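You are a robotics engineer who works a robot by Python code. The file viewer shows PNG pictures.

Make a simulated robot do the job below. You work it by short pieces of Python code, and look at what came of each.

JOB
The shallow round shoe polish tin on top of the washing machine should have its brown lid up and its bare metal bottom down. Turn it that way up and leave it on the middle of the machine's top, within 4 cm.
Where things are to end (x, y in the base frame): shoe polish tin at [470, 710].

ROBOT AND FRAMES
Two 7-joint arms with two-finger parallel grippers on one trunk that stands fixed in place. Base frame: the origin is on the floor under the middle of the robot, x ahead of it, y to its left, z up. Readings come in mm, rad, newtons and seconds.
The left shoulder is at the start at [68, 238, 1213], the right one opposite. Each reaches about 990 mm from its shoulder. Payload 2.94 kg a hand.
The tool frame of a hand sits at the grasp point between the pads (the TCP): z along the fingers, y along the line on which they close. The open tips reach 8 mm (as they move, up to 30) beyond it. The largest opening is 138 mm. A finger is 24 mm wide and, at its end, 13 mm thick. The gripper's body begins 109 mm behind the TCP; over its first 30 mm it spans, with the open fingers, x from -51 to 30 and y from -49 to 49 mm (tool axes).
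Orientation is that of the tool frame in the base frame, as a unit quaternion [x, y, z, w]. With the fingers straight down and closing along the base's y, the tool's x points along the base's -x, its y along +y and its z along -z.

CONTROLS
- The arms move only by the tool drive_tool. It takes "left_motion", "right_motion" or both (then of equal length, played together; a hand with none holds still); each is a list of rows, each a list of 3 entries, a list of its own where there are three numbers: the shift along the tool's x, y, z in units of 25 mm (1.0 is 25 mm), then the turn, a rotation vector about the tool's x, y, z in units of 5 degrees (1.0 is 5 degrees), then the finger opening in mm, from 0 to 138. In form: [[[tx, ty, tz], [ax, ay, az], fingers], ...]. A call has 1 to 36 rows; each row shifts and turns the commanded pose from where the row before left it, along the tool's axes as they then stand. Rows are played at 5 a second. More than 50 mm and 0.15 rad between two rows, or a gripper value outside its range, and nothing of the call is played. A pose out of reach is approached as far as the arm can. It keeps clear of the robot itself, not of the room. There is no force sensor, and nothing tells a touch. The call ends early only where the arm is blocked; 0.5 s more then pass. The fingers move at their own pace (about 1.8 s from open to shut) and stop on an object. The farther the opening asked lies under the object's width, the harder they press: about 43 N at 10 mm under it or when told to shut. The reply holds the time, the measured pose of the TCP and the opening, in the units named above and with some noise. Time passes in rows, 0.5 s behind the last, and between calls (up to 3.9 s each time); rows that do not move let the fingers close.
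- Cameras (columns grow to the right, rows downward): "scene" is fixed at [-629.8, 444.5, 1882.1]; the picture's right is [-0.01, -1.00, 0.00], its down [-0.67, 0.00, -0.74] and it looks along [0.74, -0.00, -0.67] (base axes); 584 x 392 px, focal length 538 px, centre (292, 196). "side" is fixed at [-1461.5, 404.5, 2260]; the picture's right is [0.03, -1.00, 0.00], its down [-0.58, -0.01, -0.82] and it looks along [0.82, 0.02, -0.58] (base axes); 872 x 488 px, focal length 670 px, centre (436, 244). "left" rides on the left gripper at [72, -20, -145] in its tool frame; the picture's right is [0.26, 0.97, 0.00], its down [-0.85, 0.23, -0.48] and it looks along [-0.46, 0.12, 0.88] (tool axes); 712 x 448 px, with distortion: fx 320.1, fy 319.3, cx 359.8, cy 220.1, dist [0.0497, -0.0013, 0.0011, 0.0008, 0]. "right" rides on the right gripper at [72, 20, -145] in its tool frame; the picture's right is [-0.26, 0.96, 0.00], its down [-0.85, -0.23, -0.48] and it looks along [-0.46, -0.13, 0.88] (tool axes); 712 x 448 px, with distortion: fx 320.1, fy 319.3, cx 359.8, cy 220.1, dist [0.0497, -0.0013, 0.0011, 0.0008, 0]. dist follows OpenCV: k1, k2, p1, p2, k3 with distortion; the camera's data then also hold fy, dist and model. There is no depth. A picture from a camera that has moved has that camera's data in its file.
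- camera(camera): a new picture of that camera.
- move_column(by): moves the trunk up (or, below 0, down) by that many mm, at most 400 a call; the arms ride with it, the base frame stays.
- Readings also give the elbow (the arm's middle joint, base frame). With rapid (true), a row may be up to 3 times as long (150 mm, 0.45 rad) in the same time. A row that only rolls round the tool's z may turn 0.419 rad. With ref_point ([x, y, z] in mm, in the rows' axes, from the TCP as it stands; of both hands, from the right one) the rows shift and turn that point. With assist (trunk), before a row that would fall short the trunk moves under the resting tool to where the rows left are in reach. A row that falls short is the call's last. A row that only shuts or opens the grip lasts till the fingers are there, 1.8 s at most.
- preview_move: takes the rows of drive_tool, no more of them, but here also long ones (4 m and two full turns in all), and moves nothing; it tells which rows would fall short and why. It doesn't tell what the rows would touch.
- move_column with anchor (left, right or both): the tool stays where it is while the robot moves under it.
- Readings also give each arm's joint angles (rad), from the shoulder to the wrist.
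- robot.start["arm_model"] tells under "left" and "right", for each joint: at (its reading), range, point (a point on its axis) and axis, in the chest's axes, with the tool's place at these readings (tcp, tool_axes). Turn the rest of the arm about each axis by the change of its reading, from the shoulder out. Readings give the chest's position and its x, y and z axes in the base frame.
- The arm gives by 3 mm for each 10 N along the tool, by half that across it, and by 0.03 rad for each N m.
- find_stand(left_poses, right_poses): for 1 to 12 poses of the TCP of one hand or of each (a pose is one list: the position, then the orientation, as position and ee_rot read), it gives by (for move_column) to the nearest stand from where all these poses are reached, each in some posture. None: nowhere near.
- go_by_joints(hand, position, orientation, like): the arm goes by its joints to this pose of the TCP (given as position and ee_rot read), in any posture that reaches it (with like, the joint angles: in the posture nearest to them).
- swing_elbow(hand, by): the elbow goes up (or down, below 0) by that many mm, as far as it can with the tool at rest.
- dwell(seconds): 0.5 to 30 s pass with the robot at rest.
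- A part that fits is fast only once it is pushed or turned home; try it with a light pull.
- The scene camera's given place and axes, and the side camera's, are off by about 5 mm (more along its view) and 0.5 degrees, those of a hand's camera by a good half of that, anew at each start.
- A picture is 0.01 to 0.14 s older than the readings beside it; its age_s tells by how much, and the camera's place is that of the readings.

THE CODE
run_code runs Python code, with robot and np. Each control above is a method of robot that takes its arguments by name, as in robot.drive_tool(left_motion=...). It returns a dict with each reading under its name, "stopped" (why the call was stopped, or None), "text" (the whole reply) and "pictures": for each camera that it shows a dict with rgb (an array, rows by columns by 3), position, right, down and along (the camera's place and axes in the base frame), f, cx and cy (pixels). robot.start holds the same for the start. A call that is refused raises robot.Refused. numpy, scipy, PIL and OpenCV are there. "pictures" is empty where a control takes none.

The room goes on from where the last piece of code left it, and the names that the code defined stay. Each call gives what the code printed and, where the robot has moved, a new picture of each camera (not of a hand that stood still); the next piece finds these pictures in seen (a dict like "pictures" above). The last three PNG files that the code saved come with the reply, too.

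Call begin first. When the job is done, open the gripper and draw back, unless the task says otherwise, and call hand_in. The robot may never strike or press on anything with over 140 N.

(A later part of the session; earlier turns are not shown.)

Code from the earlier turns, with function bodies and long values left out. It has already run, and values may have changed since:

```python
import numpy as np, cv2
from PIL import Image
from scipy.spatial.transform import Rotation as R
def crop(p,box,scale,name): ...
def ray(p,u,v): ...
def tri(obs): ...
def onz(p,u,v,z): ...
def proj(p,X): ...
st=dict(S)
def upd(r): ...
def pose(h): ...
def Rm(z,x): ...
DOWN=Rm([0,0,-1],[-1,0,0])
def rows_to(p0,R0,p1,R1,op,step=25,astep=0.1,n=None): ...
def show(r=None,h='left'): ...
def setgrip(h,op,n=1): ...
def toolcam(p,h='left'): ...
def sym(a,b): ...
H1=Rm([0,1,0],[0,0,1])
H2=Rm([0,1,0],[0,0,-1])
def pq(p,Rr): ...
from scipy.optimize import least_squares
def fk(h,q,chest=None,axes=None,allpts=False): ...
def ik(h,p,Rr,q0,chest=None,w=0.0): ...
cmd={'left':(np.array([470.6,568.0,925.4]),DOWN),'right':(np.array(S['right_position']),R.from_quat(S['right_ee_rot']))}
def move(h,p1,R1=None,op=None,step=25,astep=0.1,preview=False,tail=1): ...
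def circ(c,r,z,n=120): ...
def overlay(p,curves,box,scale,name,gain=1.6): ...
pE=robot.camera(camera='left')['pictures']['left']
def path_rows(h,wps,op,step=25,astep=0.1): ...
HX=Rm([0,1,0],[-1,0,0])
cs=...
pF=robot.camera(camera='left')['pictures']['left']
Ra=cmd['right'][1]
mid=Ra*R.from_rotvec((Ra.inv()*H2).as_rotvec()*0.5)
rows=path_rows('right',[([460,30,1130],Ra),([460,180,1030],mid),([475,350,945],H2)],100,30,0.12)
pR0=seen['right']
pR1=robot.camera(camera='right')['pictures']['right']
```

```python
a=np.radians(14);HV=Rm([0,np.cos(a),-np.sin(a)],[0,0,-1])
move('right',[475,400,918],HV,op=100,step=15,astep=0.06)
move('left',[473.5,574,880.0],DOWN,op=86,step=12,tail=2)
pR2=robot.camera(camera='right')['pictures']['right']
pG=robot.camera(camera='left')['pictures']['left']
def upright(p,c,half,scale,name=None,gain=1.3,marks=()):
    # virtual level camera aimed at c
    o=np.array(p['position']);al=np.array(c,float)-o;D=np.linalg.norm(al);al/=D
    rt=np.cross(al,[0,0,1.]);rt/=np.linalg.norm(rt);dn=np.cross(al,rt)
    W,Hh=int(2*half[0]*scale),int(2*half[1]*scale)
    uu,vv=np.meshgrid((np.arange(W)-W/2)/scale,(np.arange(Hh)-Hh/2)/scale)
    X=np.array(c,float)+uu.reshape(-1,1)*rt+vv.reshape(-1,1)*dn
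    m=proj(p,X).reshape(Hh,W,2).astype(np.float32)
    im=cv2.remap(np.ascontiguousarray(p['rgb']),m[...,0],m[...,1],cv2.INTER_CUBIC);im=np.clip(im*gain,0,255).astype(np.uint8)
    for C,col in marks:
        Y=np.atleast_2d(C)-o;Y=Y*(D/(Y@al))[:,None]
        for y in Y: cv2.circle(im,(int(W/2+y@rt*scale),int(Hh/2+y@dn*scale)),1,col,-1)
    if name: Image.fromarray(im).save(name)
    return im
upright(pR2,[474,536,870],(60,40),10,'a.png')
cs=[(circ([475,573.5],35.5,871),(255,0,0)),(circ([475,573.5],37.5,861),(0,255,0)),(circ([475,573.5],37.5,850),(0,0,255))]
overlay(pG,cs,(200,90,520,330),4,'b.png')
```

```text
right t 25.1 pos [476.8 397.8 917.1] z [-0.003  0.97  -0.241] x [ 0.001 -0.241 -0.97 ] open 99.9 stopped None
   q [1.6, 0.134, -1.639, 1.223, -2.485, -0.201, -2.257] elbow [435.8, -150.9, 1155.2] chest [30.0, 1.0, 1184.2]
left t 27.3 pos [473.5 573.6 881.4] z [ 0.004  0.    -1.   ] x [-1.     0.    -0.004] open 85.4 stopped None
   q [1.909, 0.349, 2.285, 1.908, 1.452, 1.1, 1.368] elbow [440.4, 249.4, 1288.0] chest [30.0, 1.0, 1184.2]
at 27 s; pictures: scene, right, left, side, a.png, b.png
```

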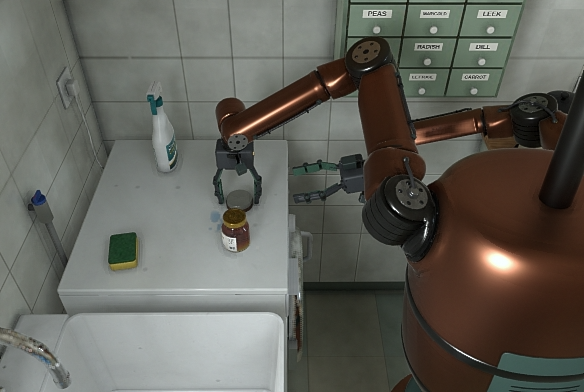

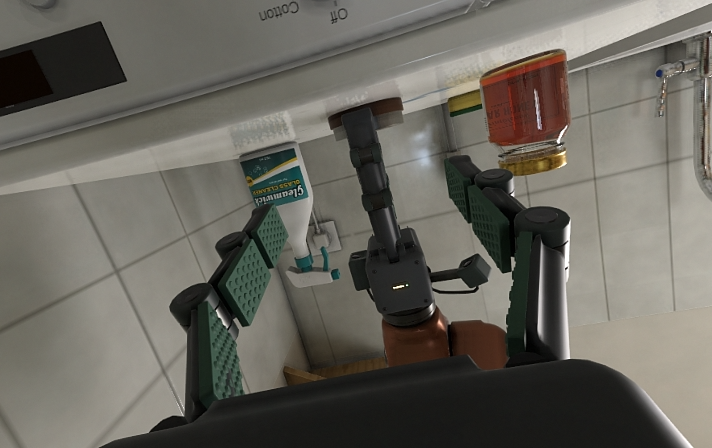

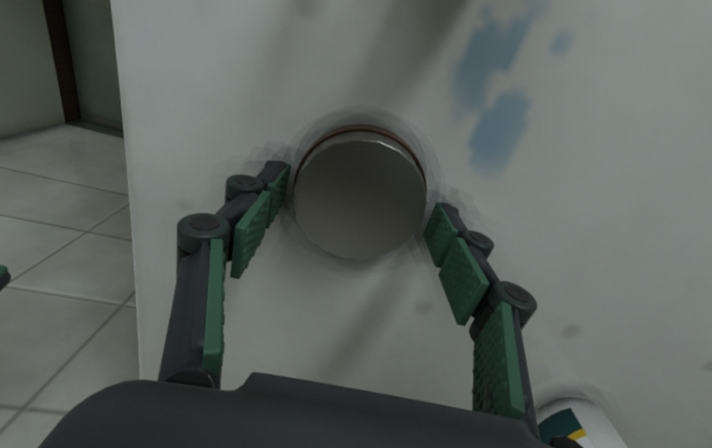

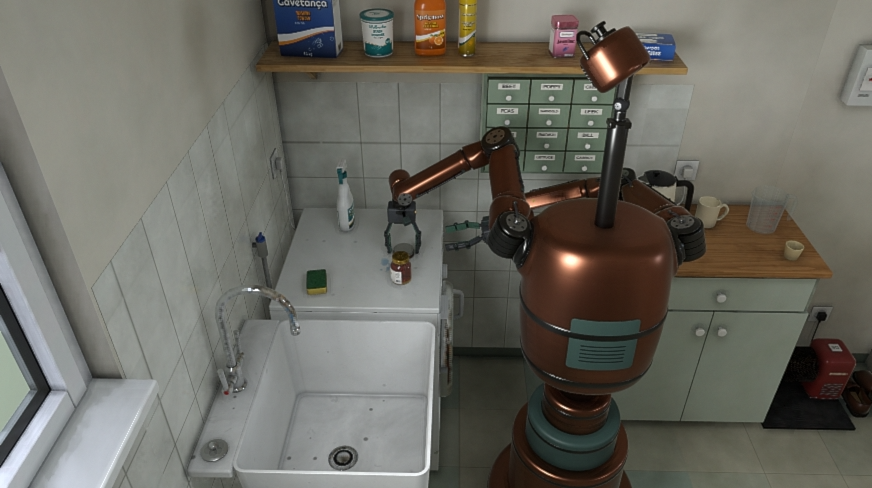

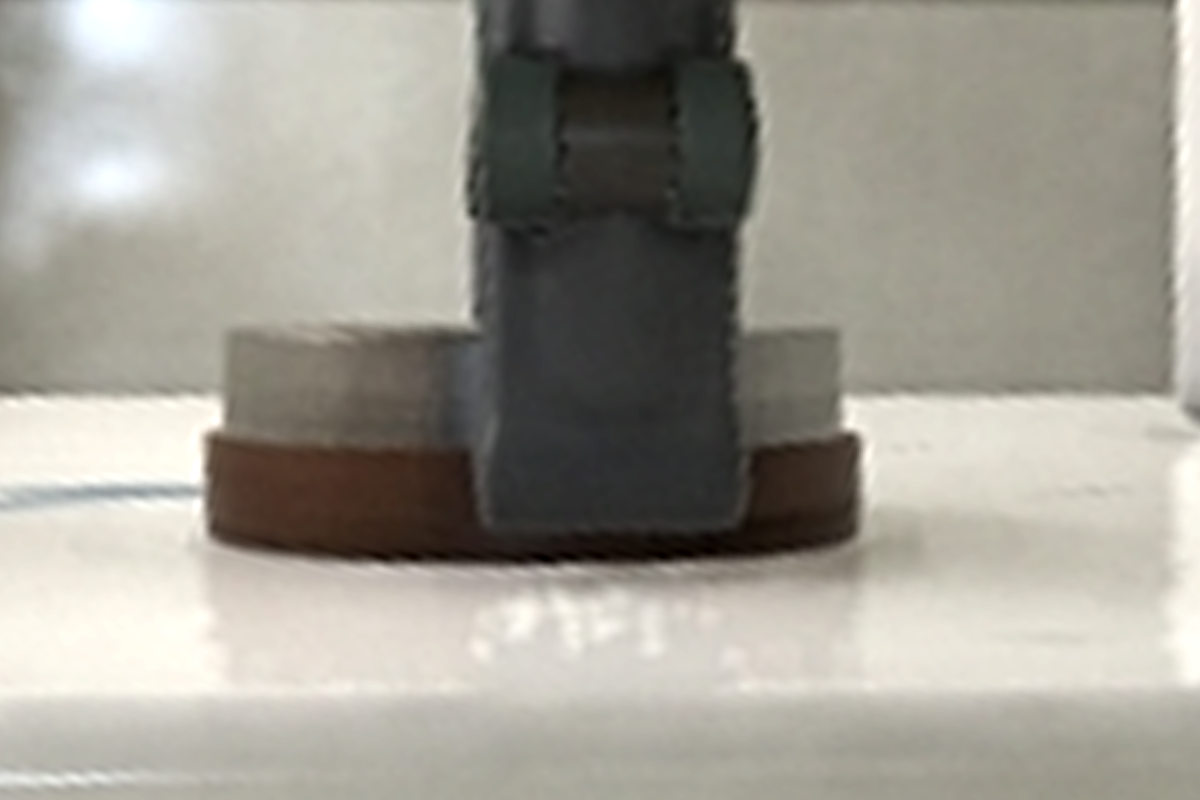

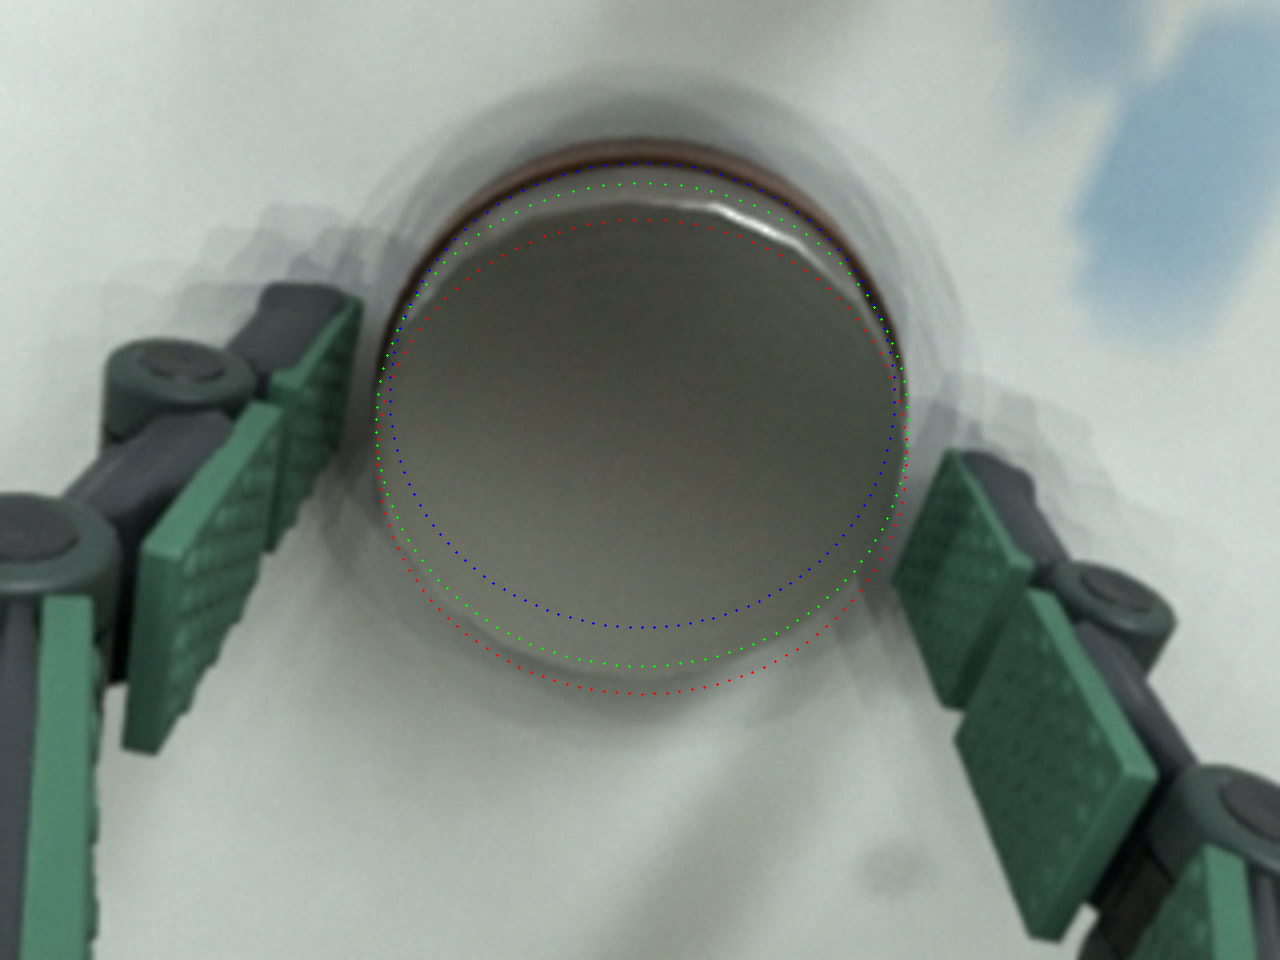

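```python
move('left',[468.8,574,880.6],DOWN,op=86,step=12,tail=2)
pR3=robot.camera(camera='right')['pictures']['right']
a_=upright(pR3,[474,536,870],(60,25),10)
setgrip('left',55,2)
for i in range(6):
    r=upd(robot.dwell(seconds=0.5));print(st['time_s'],st['left_opening'],st['left_position'])
pR4=robot.camera(camera='right')['pictures']['right']
b_=upright(pR4,[474,536,870],(60,25),10)
Image.fromarray(np.vstack([a_,b_])).save('a.png')
pH=robot.camera(camera='left')['pictures']['left']
overlay(pH,[],(200,90,520,330),4,'b.png')
```

```text
left t 28.3 pos [470.  572.3 882. ] z [ 0.004  0.    -1.   ] x [-1.     0.    -0.004] open 85.4 stopped None
   q [1.915, 0.347, 2.283, 1.922, 1.456, 1.1, 1.356] elbow [439.5, 250.3, 1291.3] chest [30.1, 1.0, 1184.2]
left t 29.8 pos [469.7 571.9 882.1] z [ 0.004 -0.002 -1.   ] x [-1.    -0.    -0.004] open 74.9 stopped None
   q [1.915, 0.349, 2.283, 1.923, 1.456, 1.101, 1.354] elbow [439.5, 250.3, 1291.3] chest [30.0, 1.0, 1184.2]
30.3 74.9 [469.7, 572.0, 882.1]
30.8 74.9 [469.7, 572.0, 882.1]
31.3 74.9 [469.7, 572.0, 882.1]
31.9 74.9 [469.7, 572.0, 882.1]
32.4 74.9 [469.7, 572.0, 882.1]
32.9 74.9 [469.7, 572.0, 882.1]
at 33 s; pictures: scene, left, side, a.png, b.png
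```

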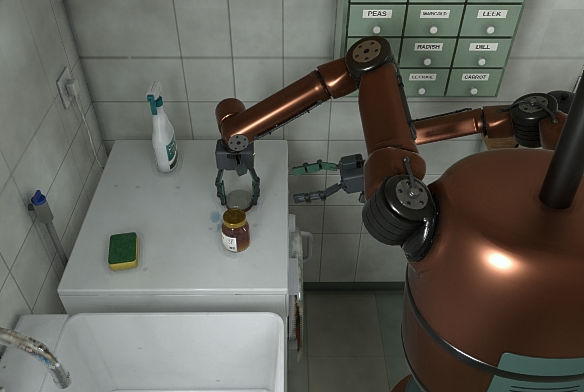

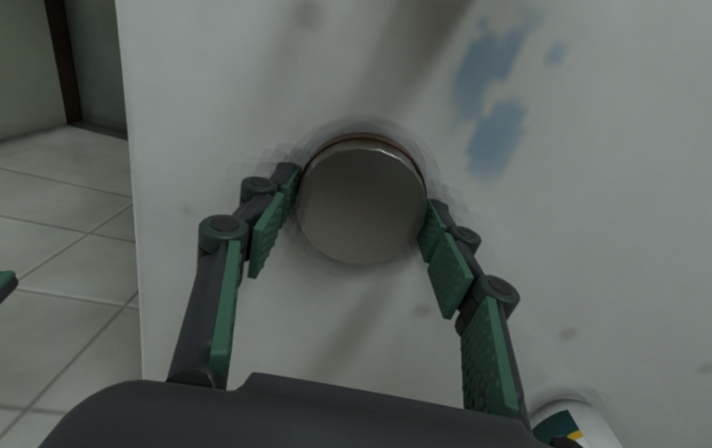

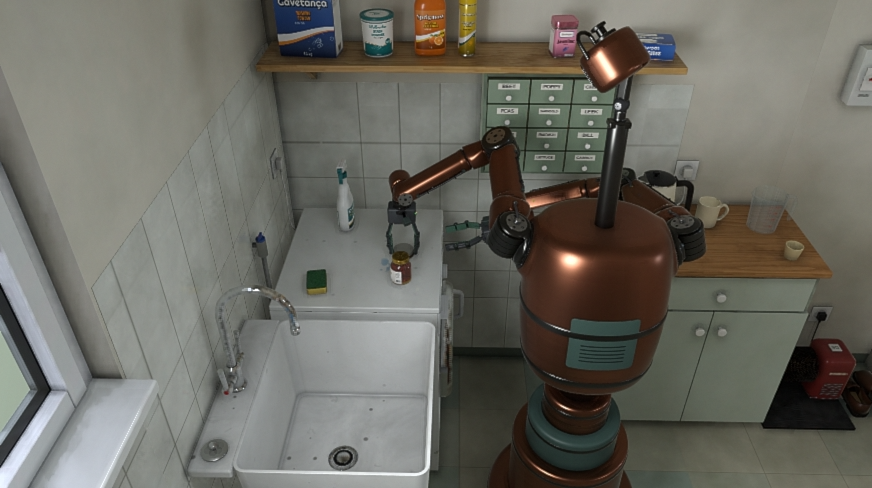

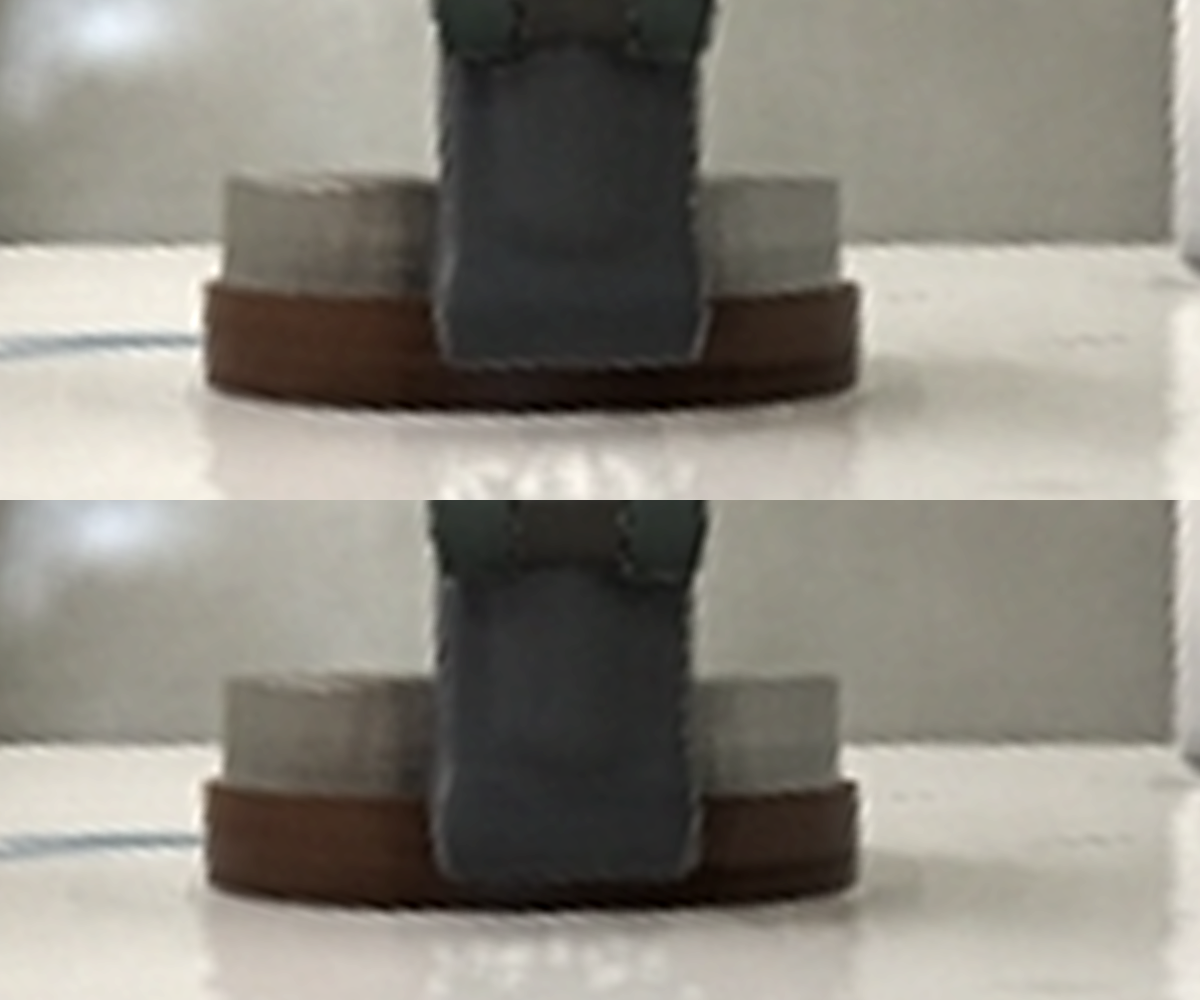

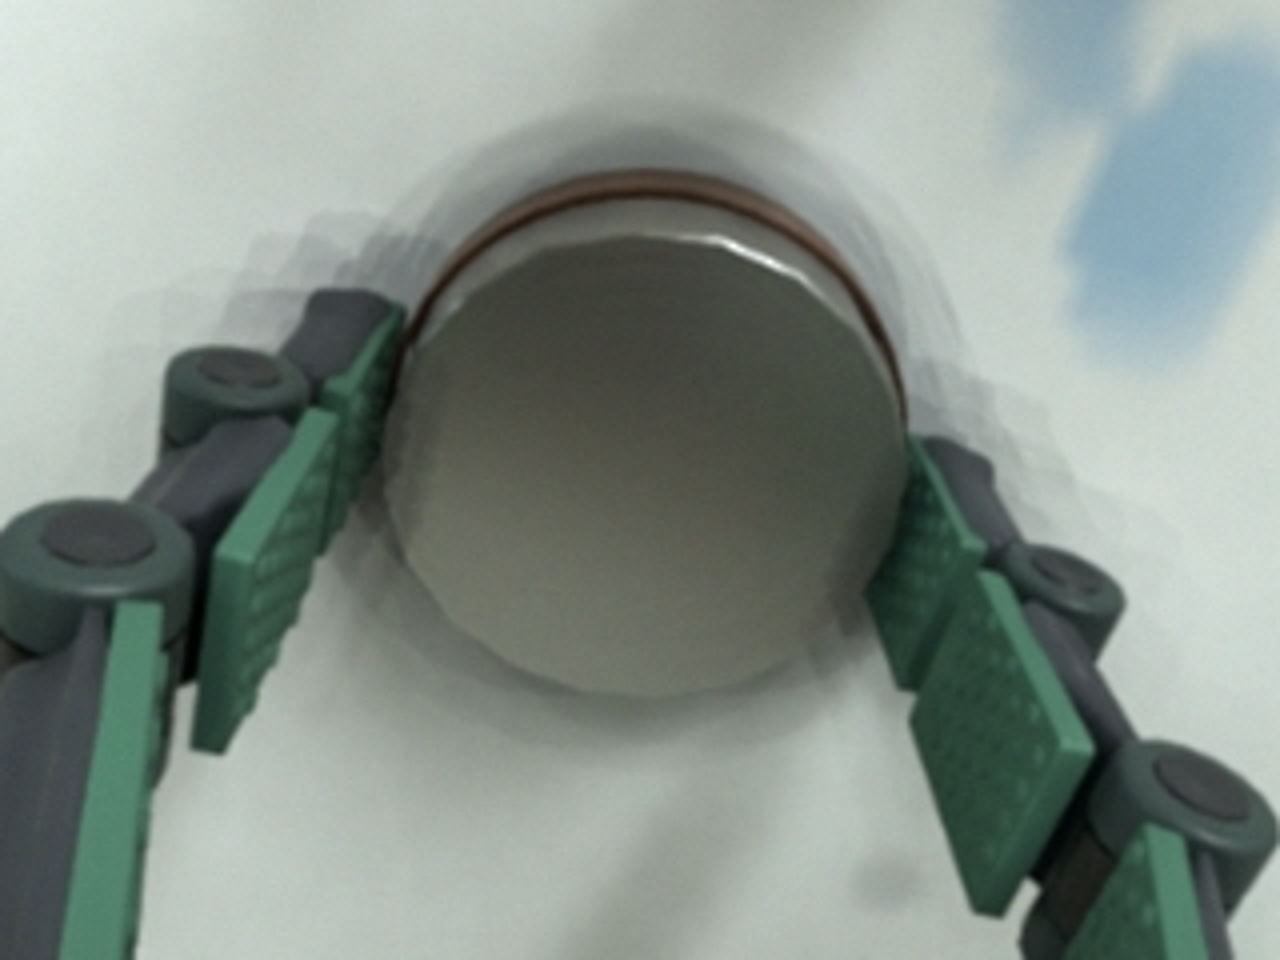

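```python
move('left',[468.8,574,887],DOWN,step=2,tail=1)
ims=[]
for i in range(2):
    p_=robot.camera(camera='right')['pictures']['right'];ims.append(upright(p_,[474,536,870],(60,25),10))
    r=upd(robot.dwell(seconds=1.5));print(st['time_s'],st['left_opening'],st['left_position'])
Image.fromarray(np.vstack(ims)).save('a.png')
pH=robot.camera(camera='left')['pictures']['left']
overlay(pH,[],(200,90,520,330),4,'b.png')
```

```text
left t 34.1 pos [469.  573.  888.8] z [ 0.004 -0.002 -1.   ] x [-1.    -0.    -0.004] open 74.9 stopped None
   q [1.923, 0.347, 2.271, 1.927, 1.443, 1.108, 1.356] elbow [438.5, 247.6, 1296.5] chest [30.1, 1.0, 1184.2]
35.6 74.9 [469.0, 573.2, 888.7]
37.1 74.9 [469.0, 573.2, 888.7]
at 37 s; pictures: scene, left, side, a.png, b.png
```

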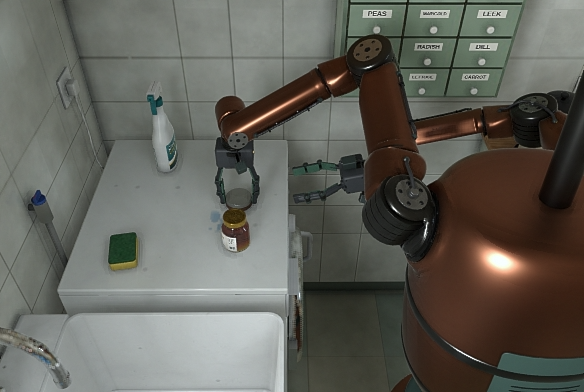

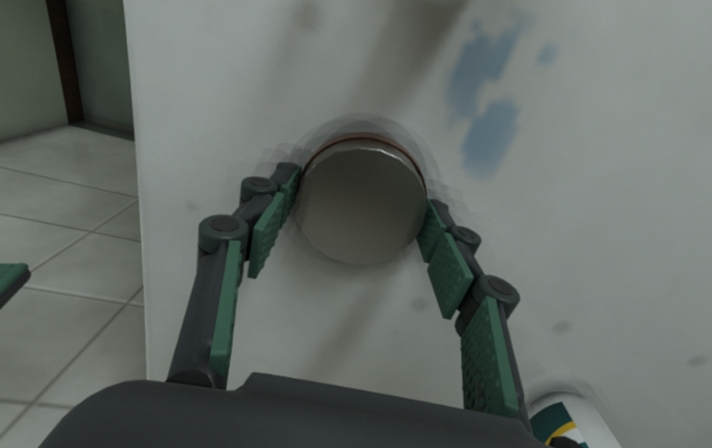

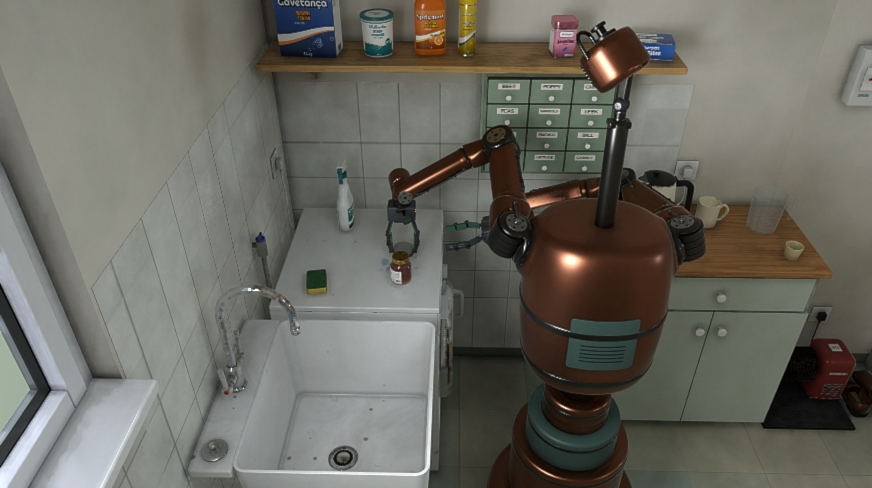

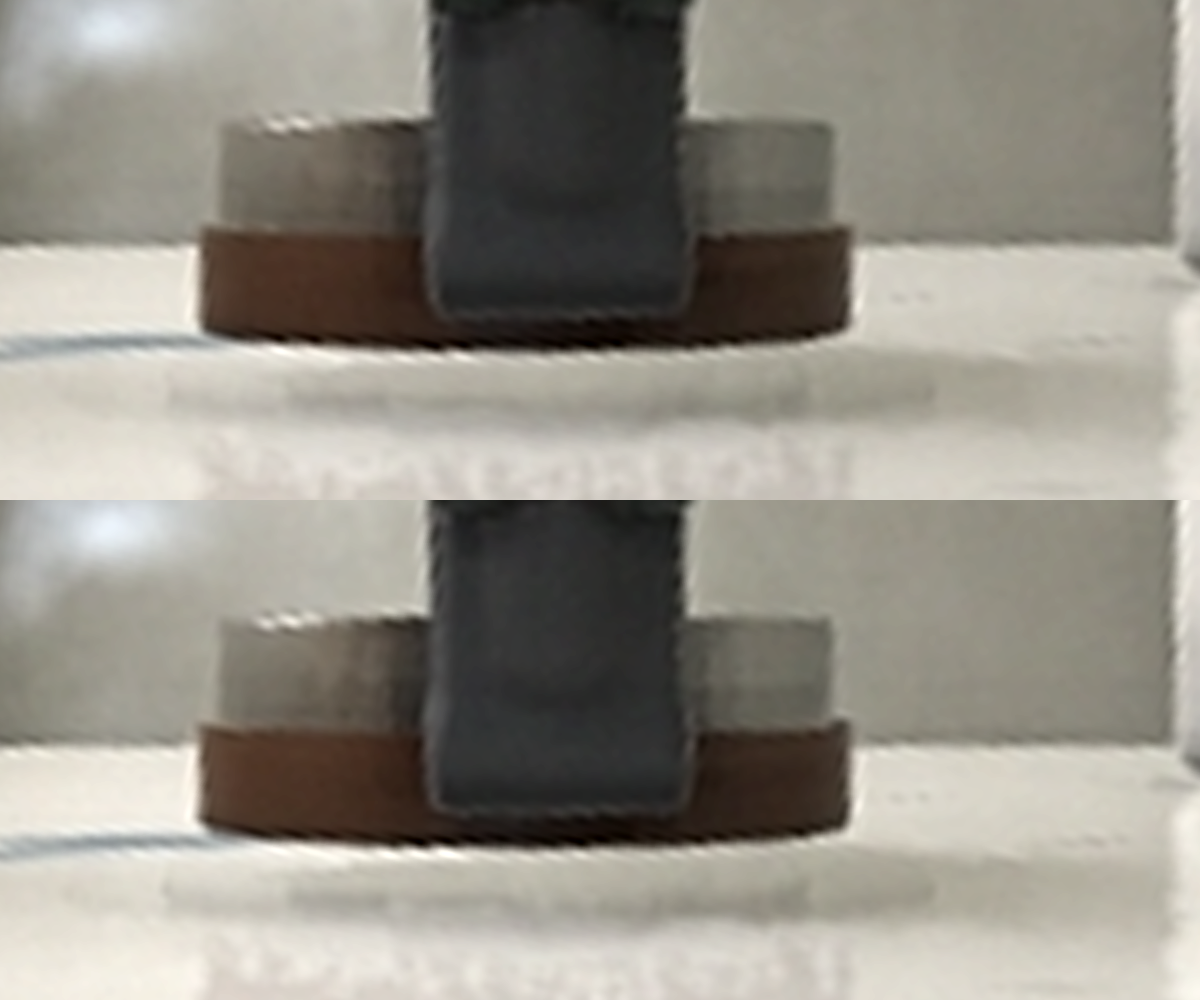

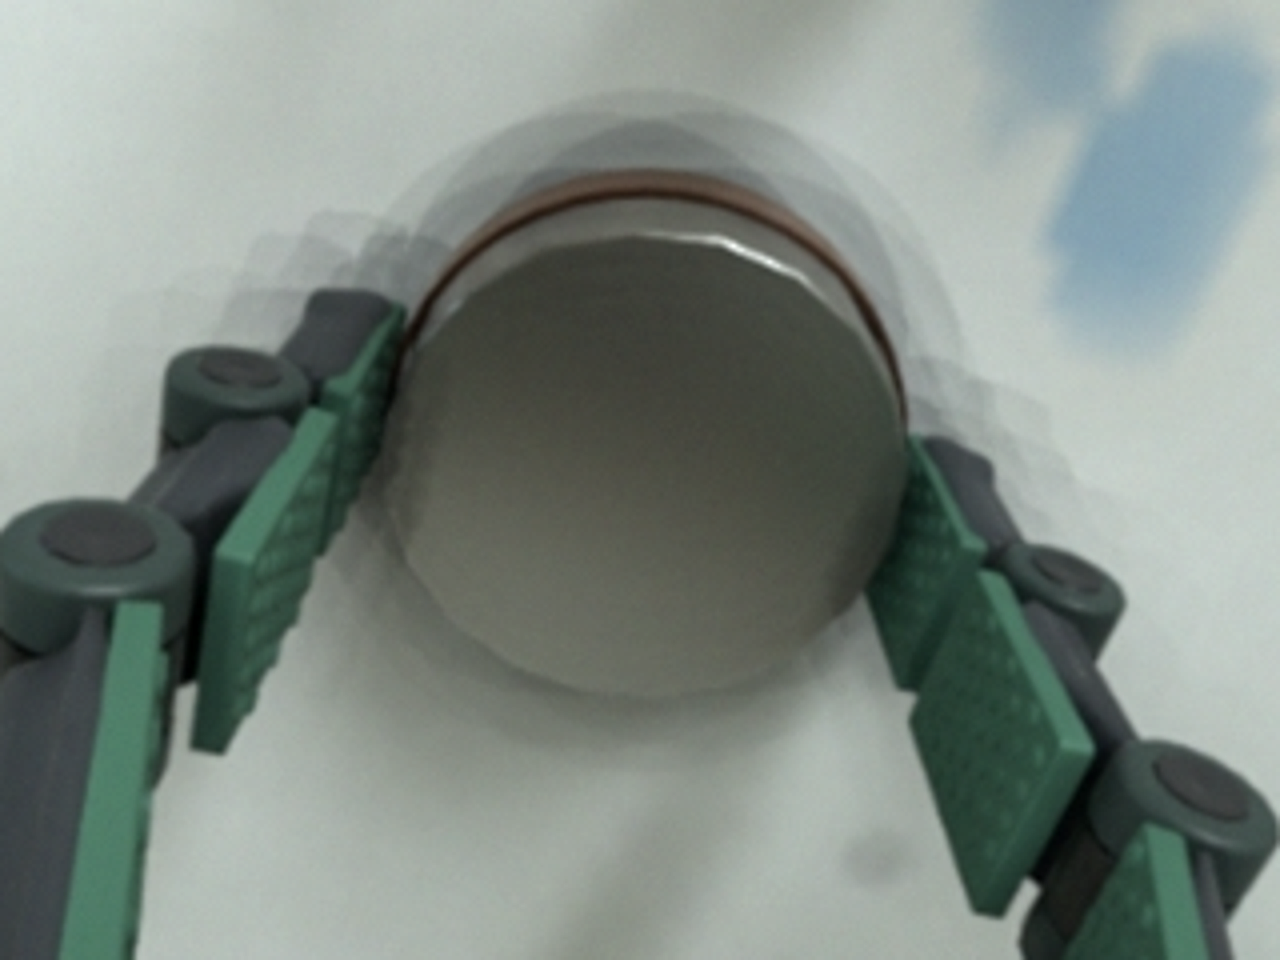

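```python
print('knob',tri([(pR0,400,22),(pE,245,85)]))
move('left',[468.8,574,902],DOWN,step=3,tail=0)
move('left',[485,520,902],DOWN,step=7,tail=1)
move('right',[485,405,882],H2,op=100,step=10,astep=0.04)
pR5=robot.camera(camera='right')['pictures']['right']
upright(pR5,[485,520,880],(90,50),7,'a.png')
pI=robot.camera(camera='left')['pictures']['left']
Image.fromarray(pI['rgb']).resize((1424,896),Image.BICUBIC).save('b.png')
print(robot.preview_move(right_motion=path_rows('right',[([485,508,881],H2)],100,15))['text'])
```

```text
knob (array([466.4, 416.7, 785.1]), [2.1, 2.1])
left t 38.6 pos [467.1 573.2 902.7] z [ 0.004 -0.002 -1.   ] x [-1.    -0.    -0.004] open 74.9 stopped None
   q [1.944, 0.346, 2.246, 1.932, 1.419, 1.126, 1.363] elbow [435.3, 243.7, 1303.7] chest [30.4, 1.1, 1184.4]
left t 40.8 pos [485.  518.4 901.8] z [ 0.004  0.    -1.   ] x [-1.     0.    -0.004] open 74.9 stopped None
   q [2.002, 0.234, 2.297, 1.998, 1.433, 1.098, 1.433] elbow [429.5, 200.8, 1312.6] chest [30.3, 0.8, 1184.3]
right t 43.2 pos [487.2 406.1 881.5] z [-0.008  1.     0.002] x [ 0.002  0.002 -1.   ] open 99.9 stopped None
   q [1.344, 0.03, -1.564, 0.955, -2.515, -0.503, -2.457] elbow [405.5, -141.9, 1053.7] chest [30.2, 0.9, 1184.5]
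every row is in reach
at 43 s; pictures: scene, right, left, side, a.png, b.png
```

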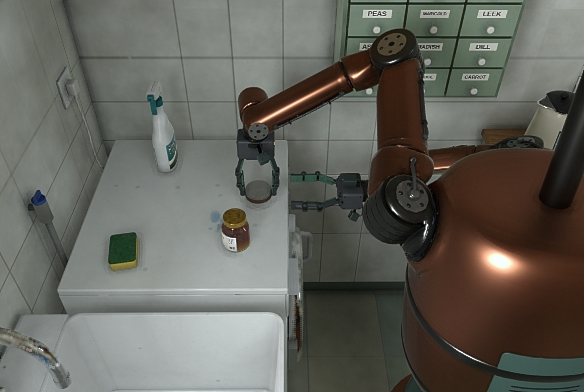

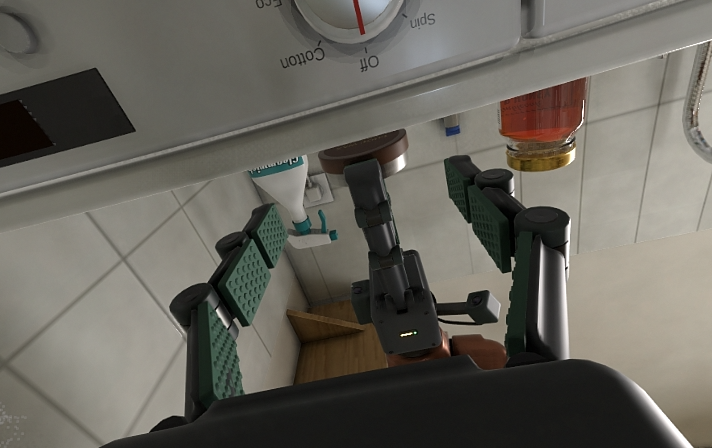

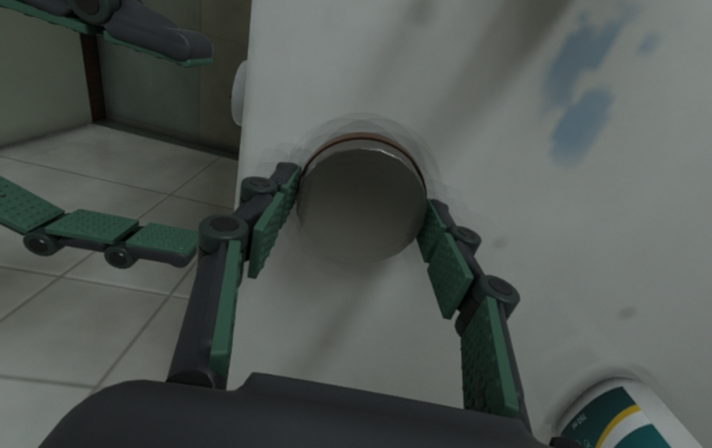

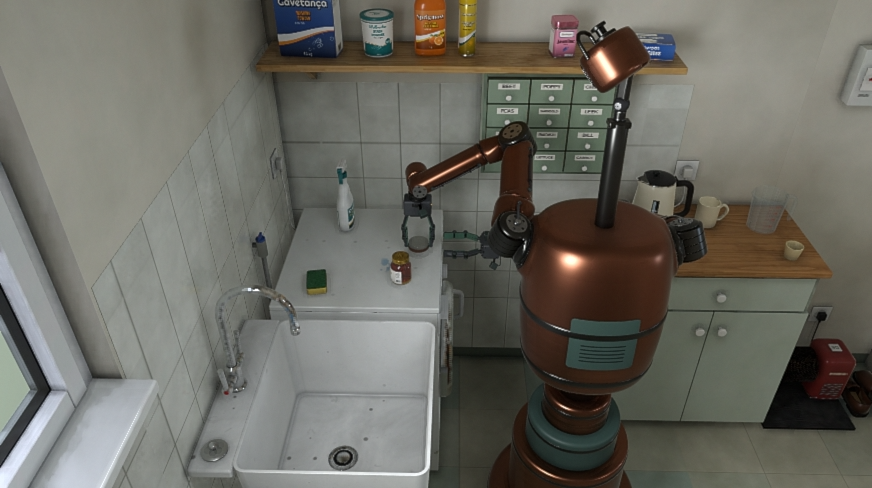

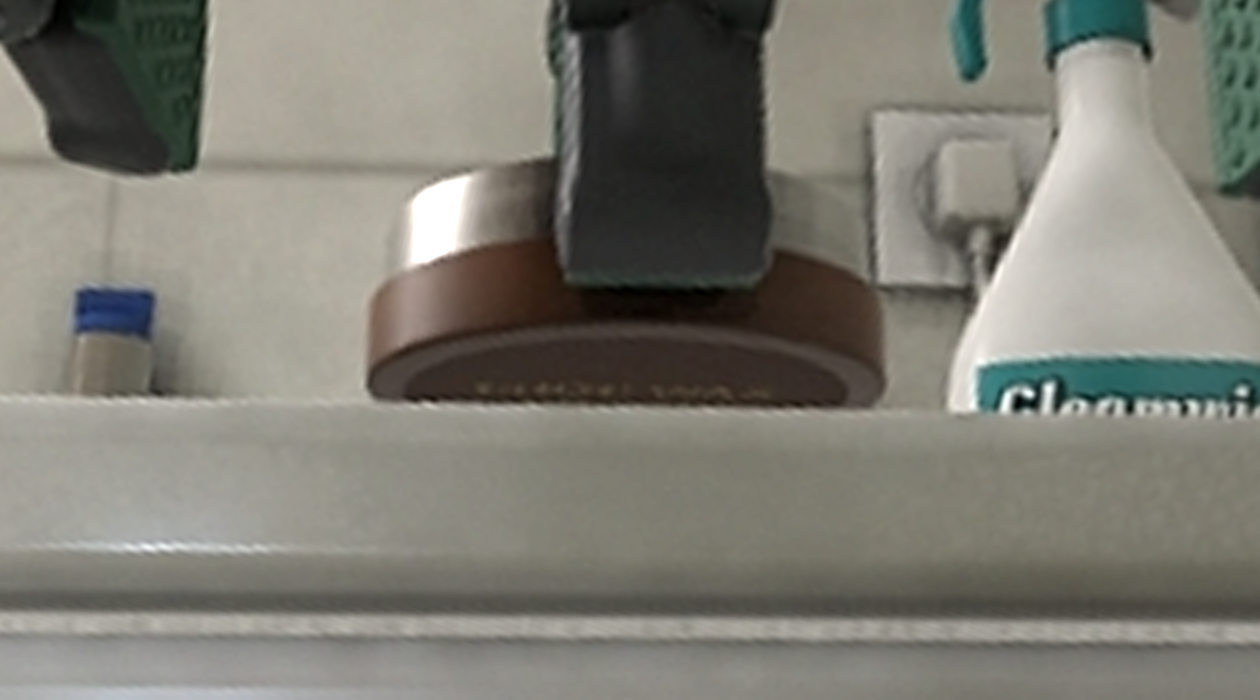

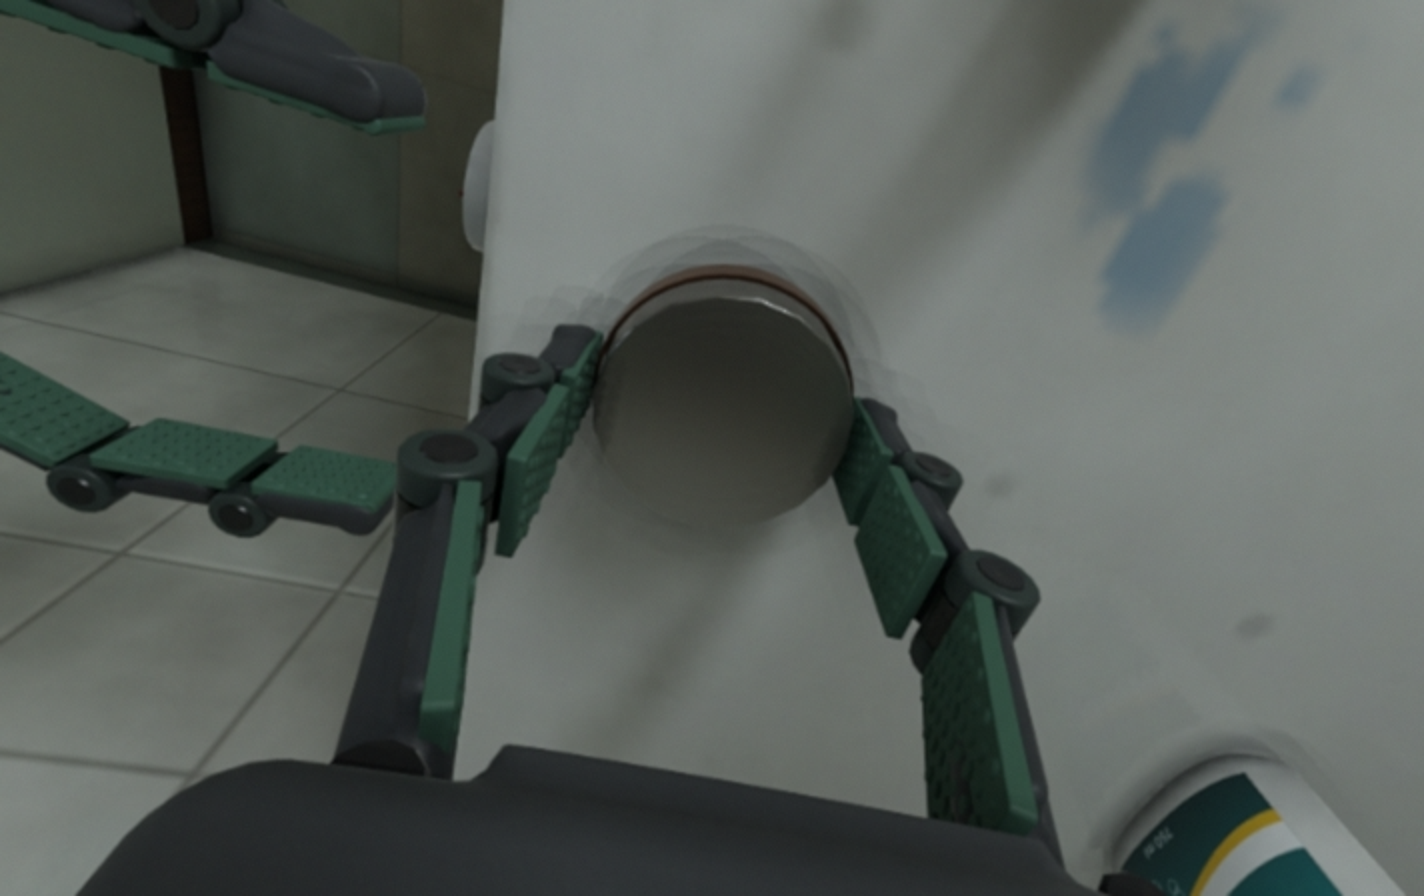

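```python
move('right',[483,465,880],H2,op=100,step=10)
move('right',[483,505,879.5],H2,op=100,step=6,tail=2)
pR6=robot.camera(camera='right')['pictures']['right']
pJ=robot.camera(camera='left')['pictures']['left']
Image.fromarray(pR6['rgb']).rotate(180).resize((1424,896),Image.BICUBIC).save('a.png')
overlay(pJ,[],(130,20,530,330),3,'b.png')
crop(robot.camera(camera='scene')['pictures']['scene'],(210,130,380,260),7,'c.png')
```

```text
right t 45.1 pos [484.8 467.3 880.4] z [-0.004  1.     0.004] x [-0.     0.004 -1.   ] open 99.9 stopped None
   q [1.401, -0.173, -1.609, 0.681, -2.489, -0.569, -2.388] elbow [377.5, -67.8, 1061.3] chest [30.4, 1.5, 1183.4]
right t 47.0 pos [482.6 503.2 878.2] z [-0.006  1.     0.002] x [-0.     0.002 -1.   ] open 99.9 stopped None
   q [1.426, -0.363, -1.621, 0.374, -2.562, -0.656, -2.253] elbow [335.0, -8.8, 1060.4] chest [30.5, 1.6, 1183.4]
at 47 s; pictures: scene, right, side, a.png, b.png, c.png
```

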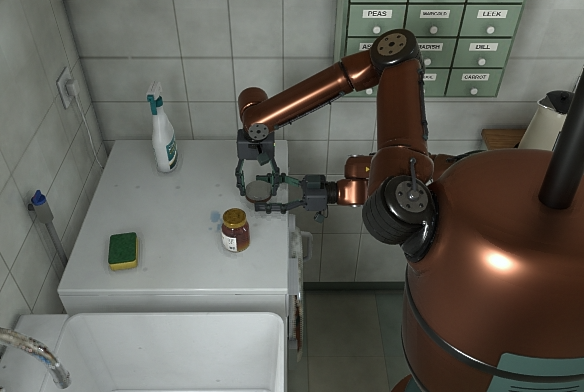

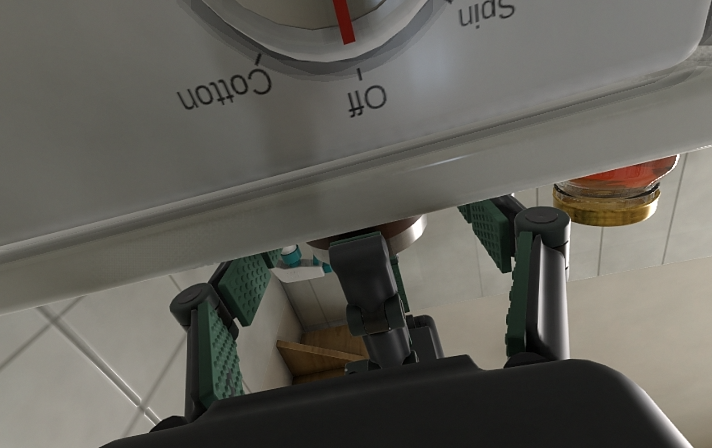

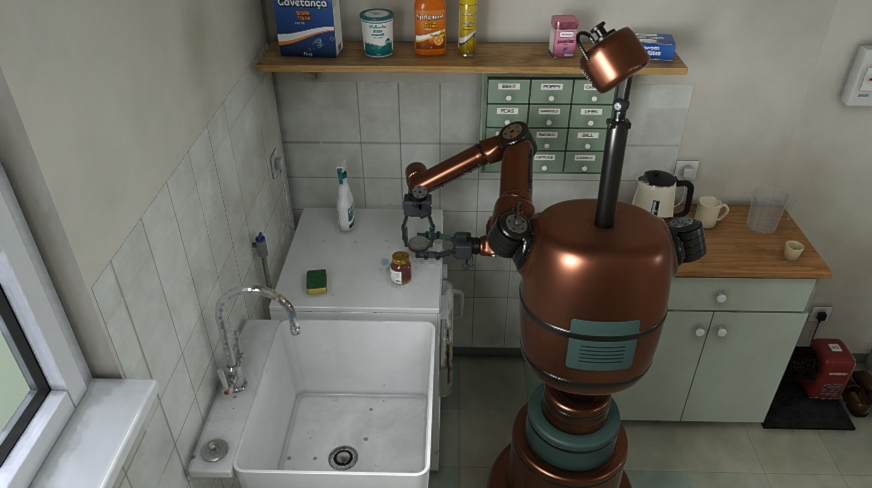

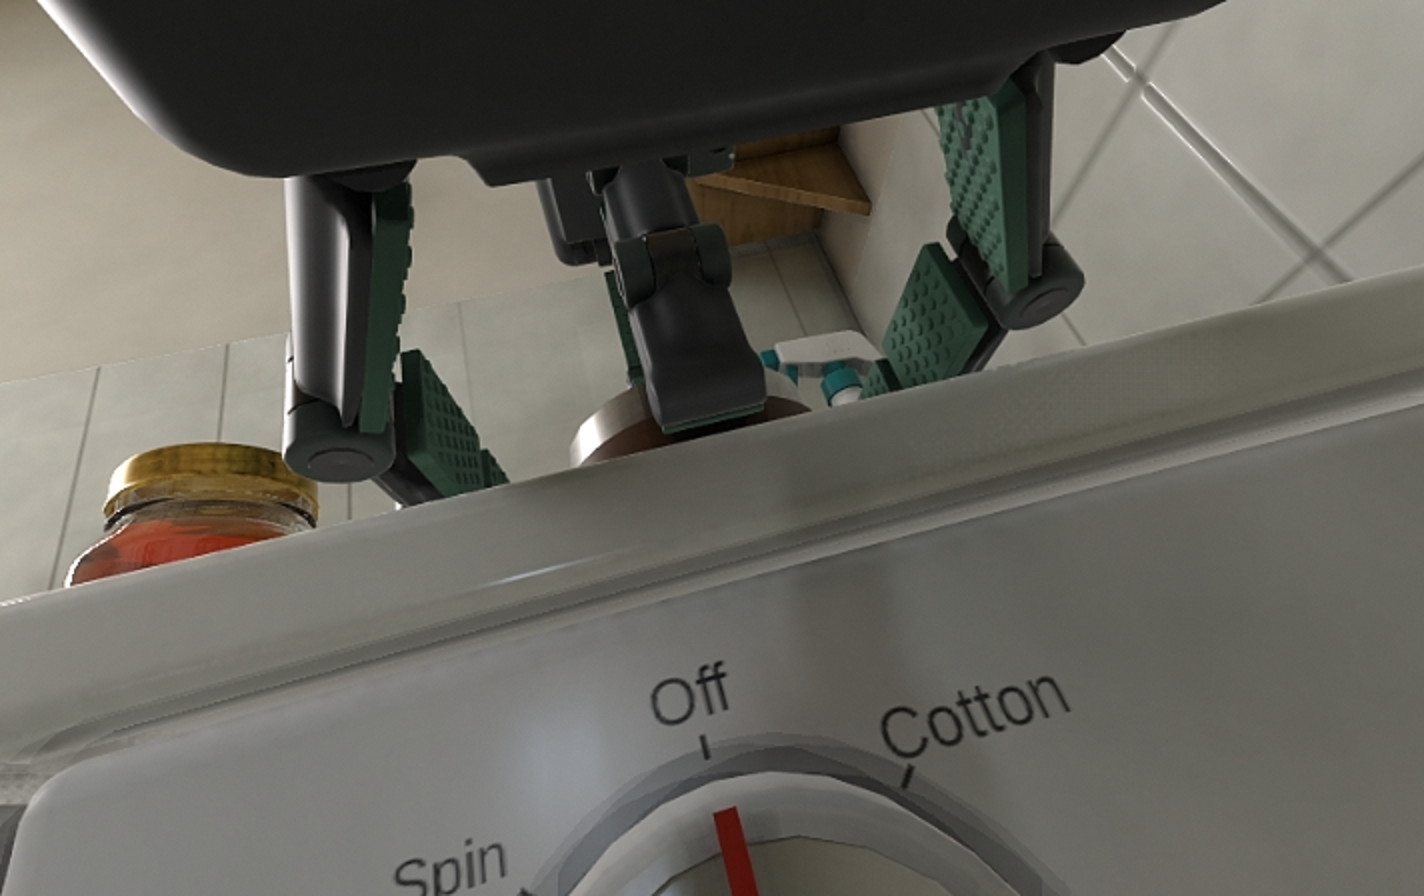

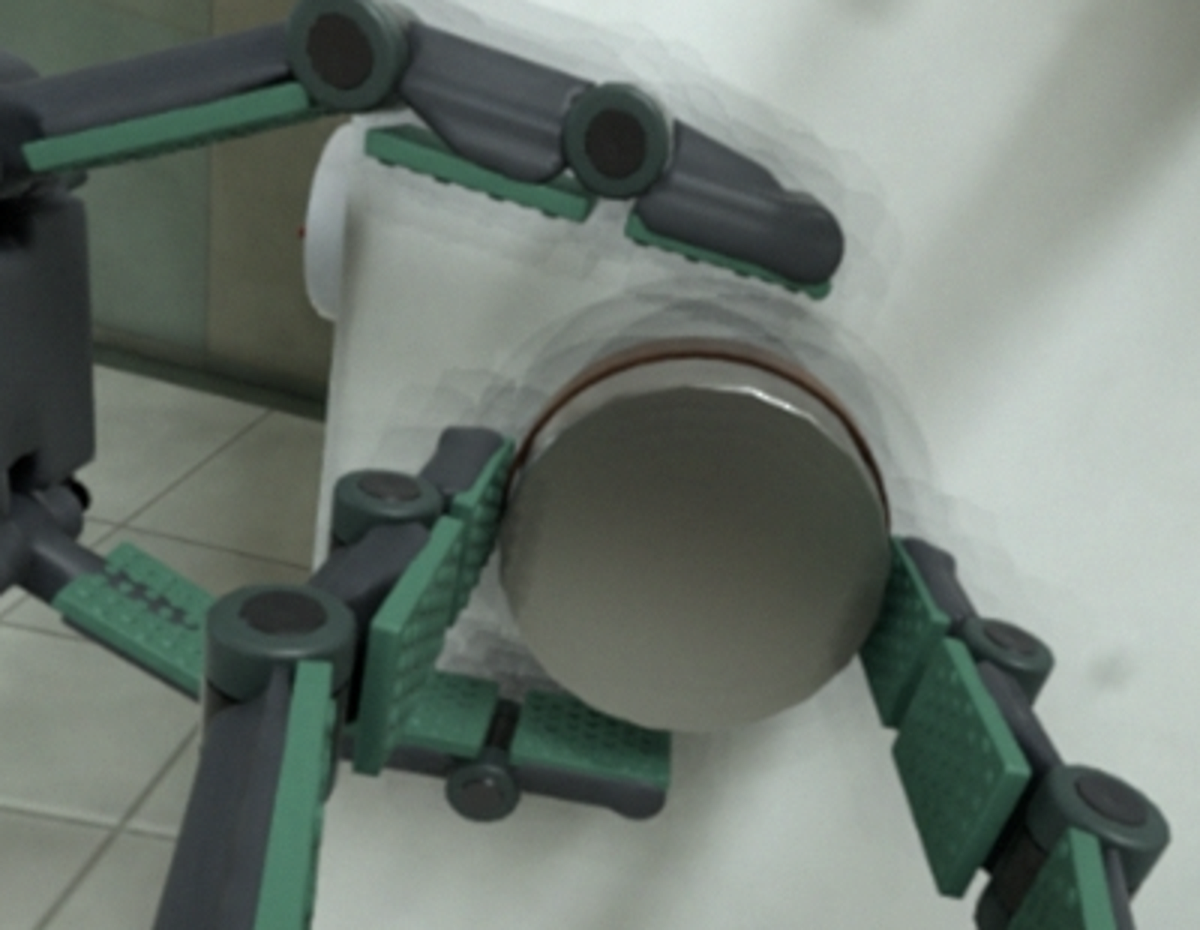

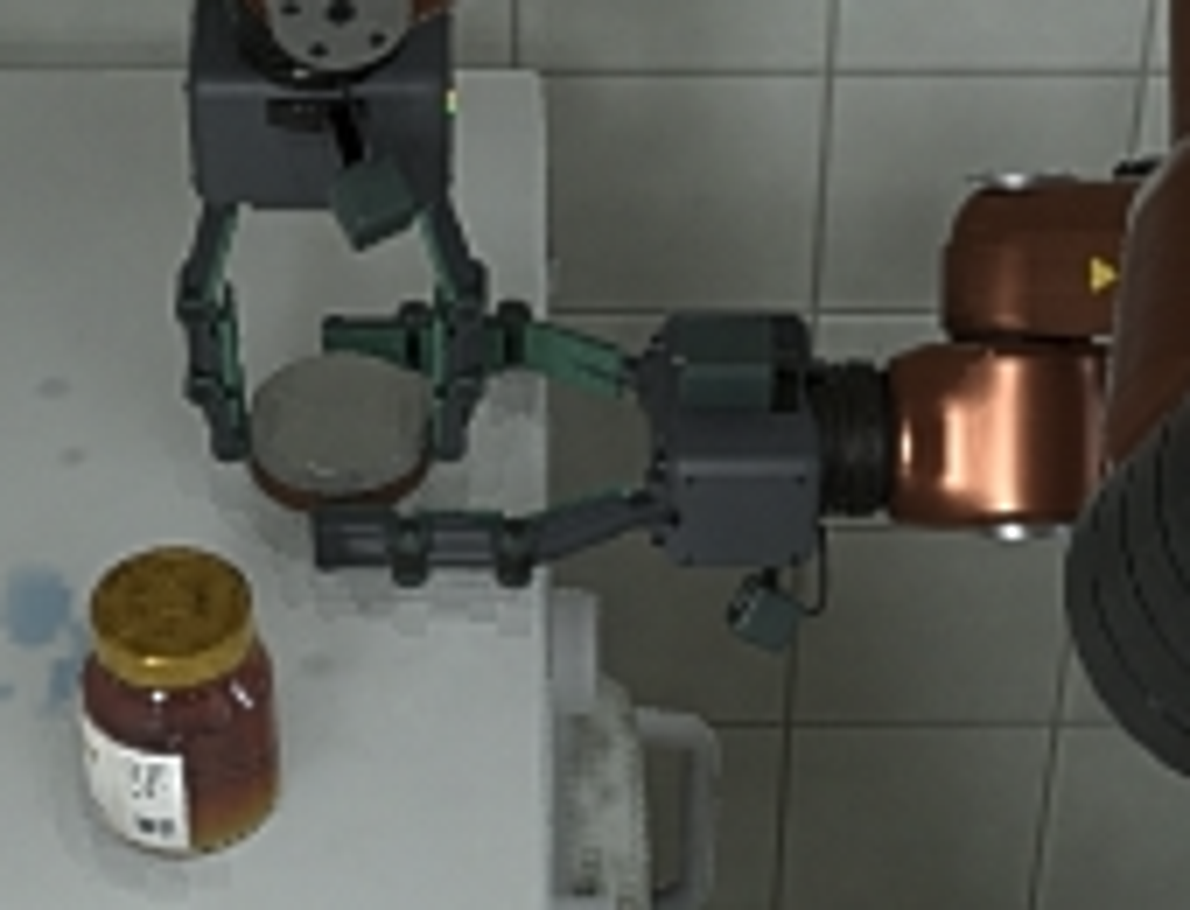

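```python
def px(u,v,box=(130,20),s=3): return box[0]+u/s-.5,box[1]+v/s-.5
for n,(u,v) in {'far tip top':(668,790),'far rear top':(513,765),'near tip top':(828,292),'near rear top':(627,232)}.items(): print(n,onz(pJ,*px(u,v),889))
print('far tip bottom',onz(pJ,*px(668,733),867.5))
pts=np.array([onz(pJ,*px(u,v),892) for u,v in[(695,385),(600,410),(502,560),(550,668),(695,732),(800,705),(886,560),(810,415)]])
s=least_squares(lambda c:np.hypot(pts[:,0]-c[0],pts[:,1]-c[1])-c[2],[485,520,35]);print('tin',s.x.round(1),s.fun.round(1))
rows=path_rows('right',[([483,505,950],H2),([483,505,950],HX),([483,505,950],H1),([483,505,885],H1)],55,30,0.2)
print(len(rows),robot.preview_move(right_motion=rows)['text'])
```

```text
far tip top [541.1 528.1 889. ]
far rear top [543.1 495.5 889. ]
near tip top [436.1 527.3 889. ]
near rear top [435.7 494.3 889. ]
far tip bottom [542.3 527.9 867.5]
tin [489.  520.   34.9] [ 0.1 -0.2  0.2 -0.5  0.4  0.2 -0.6  0.4]
22 every row is in reach
at 47 s; pictures: scene, side
```

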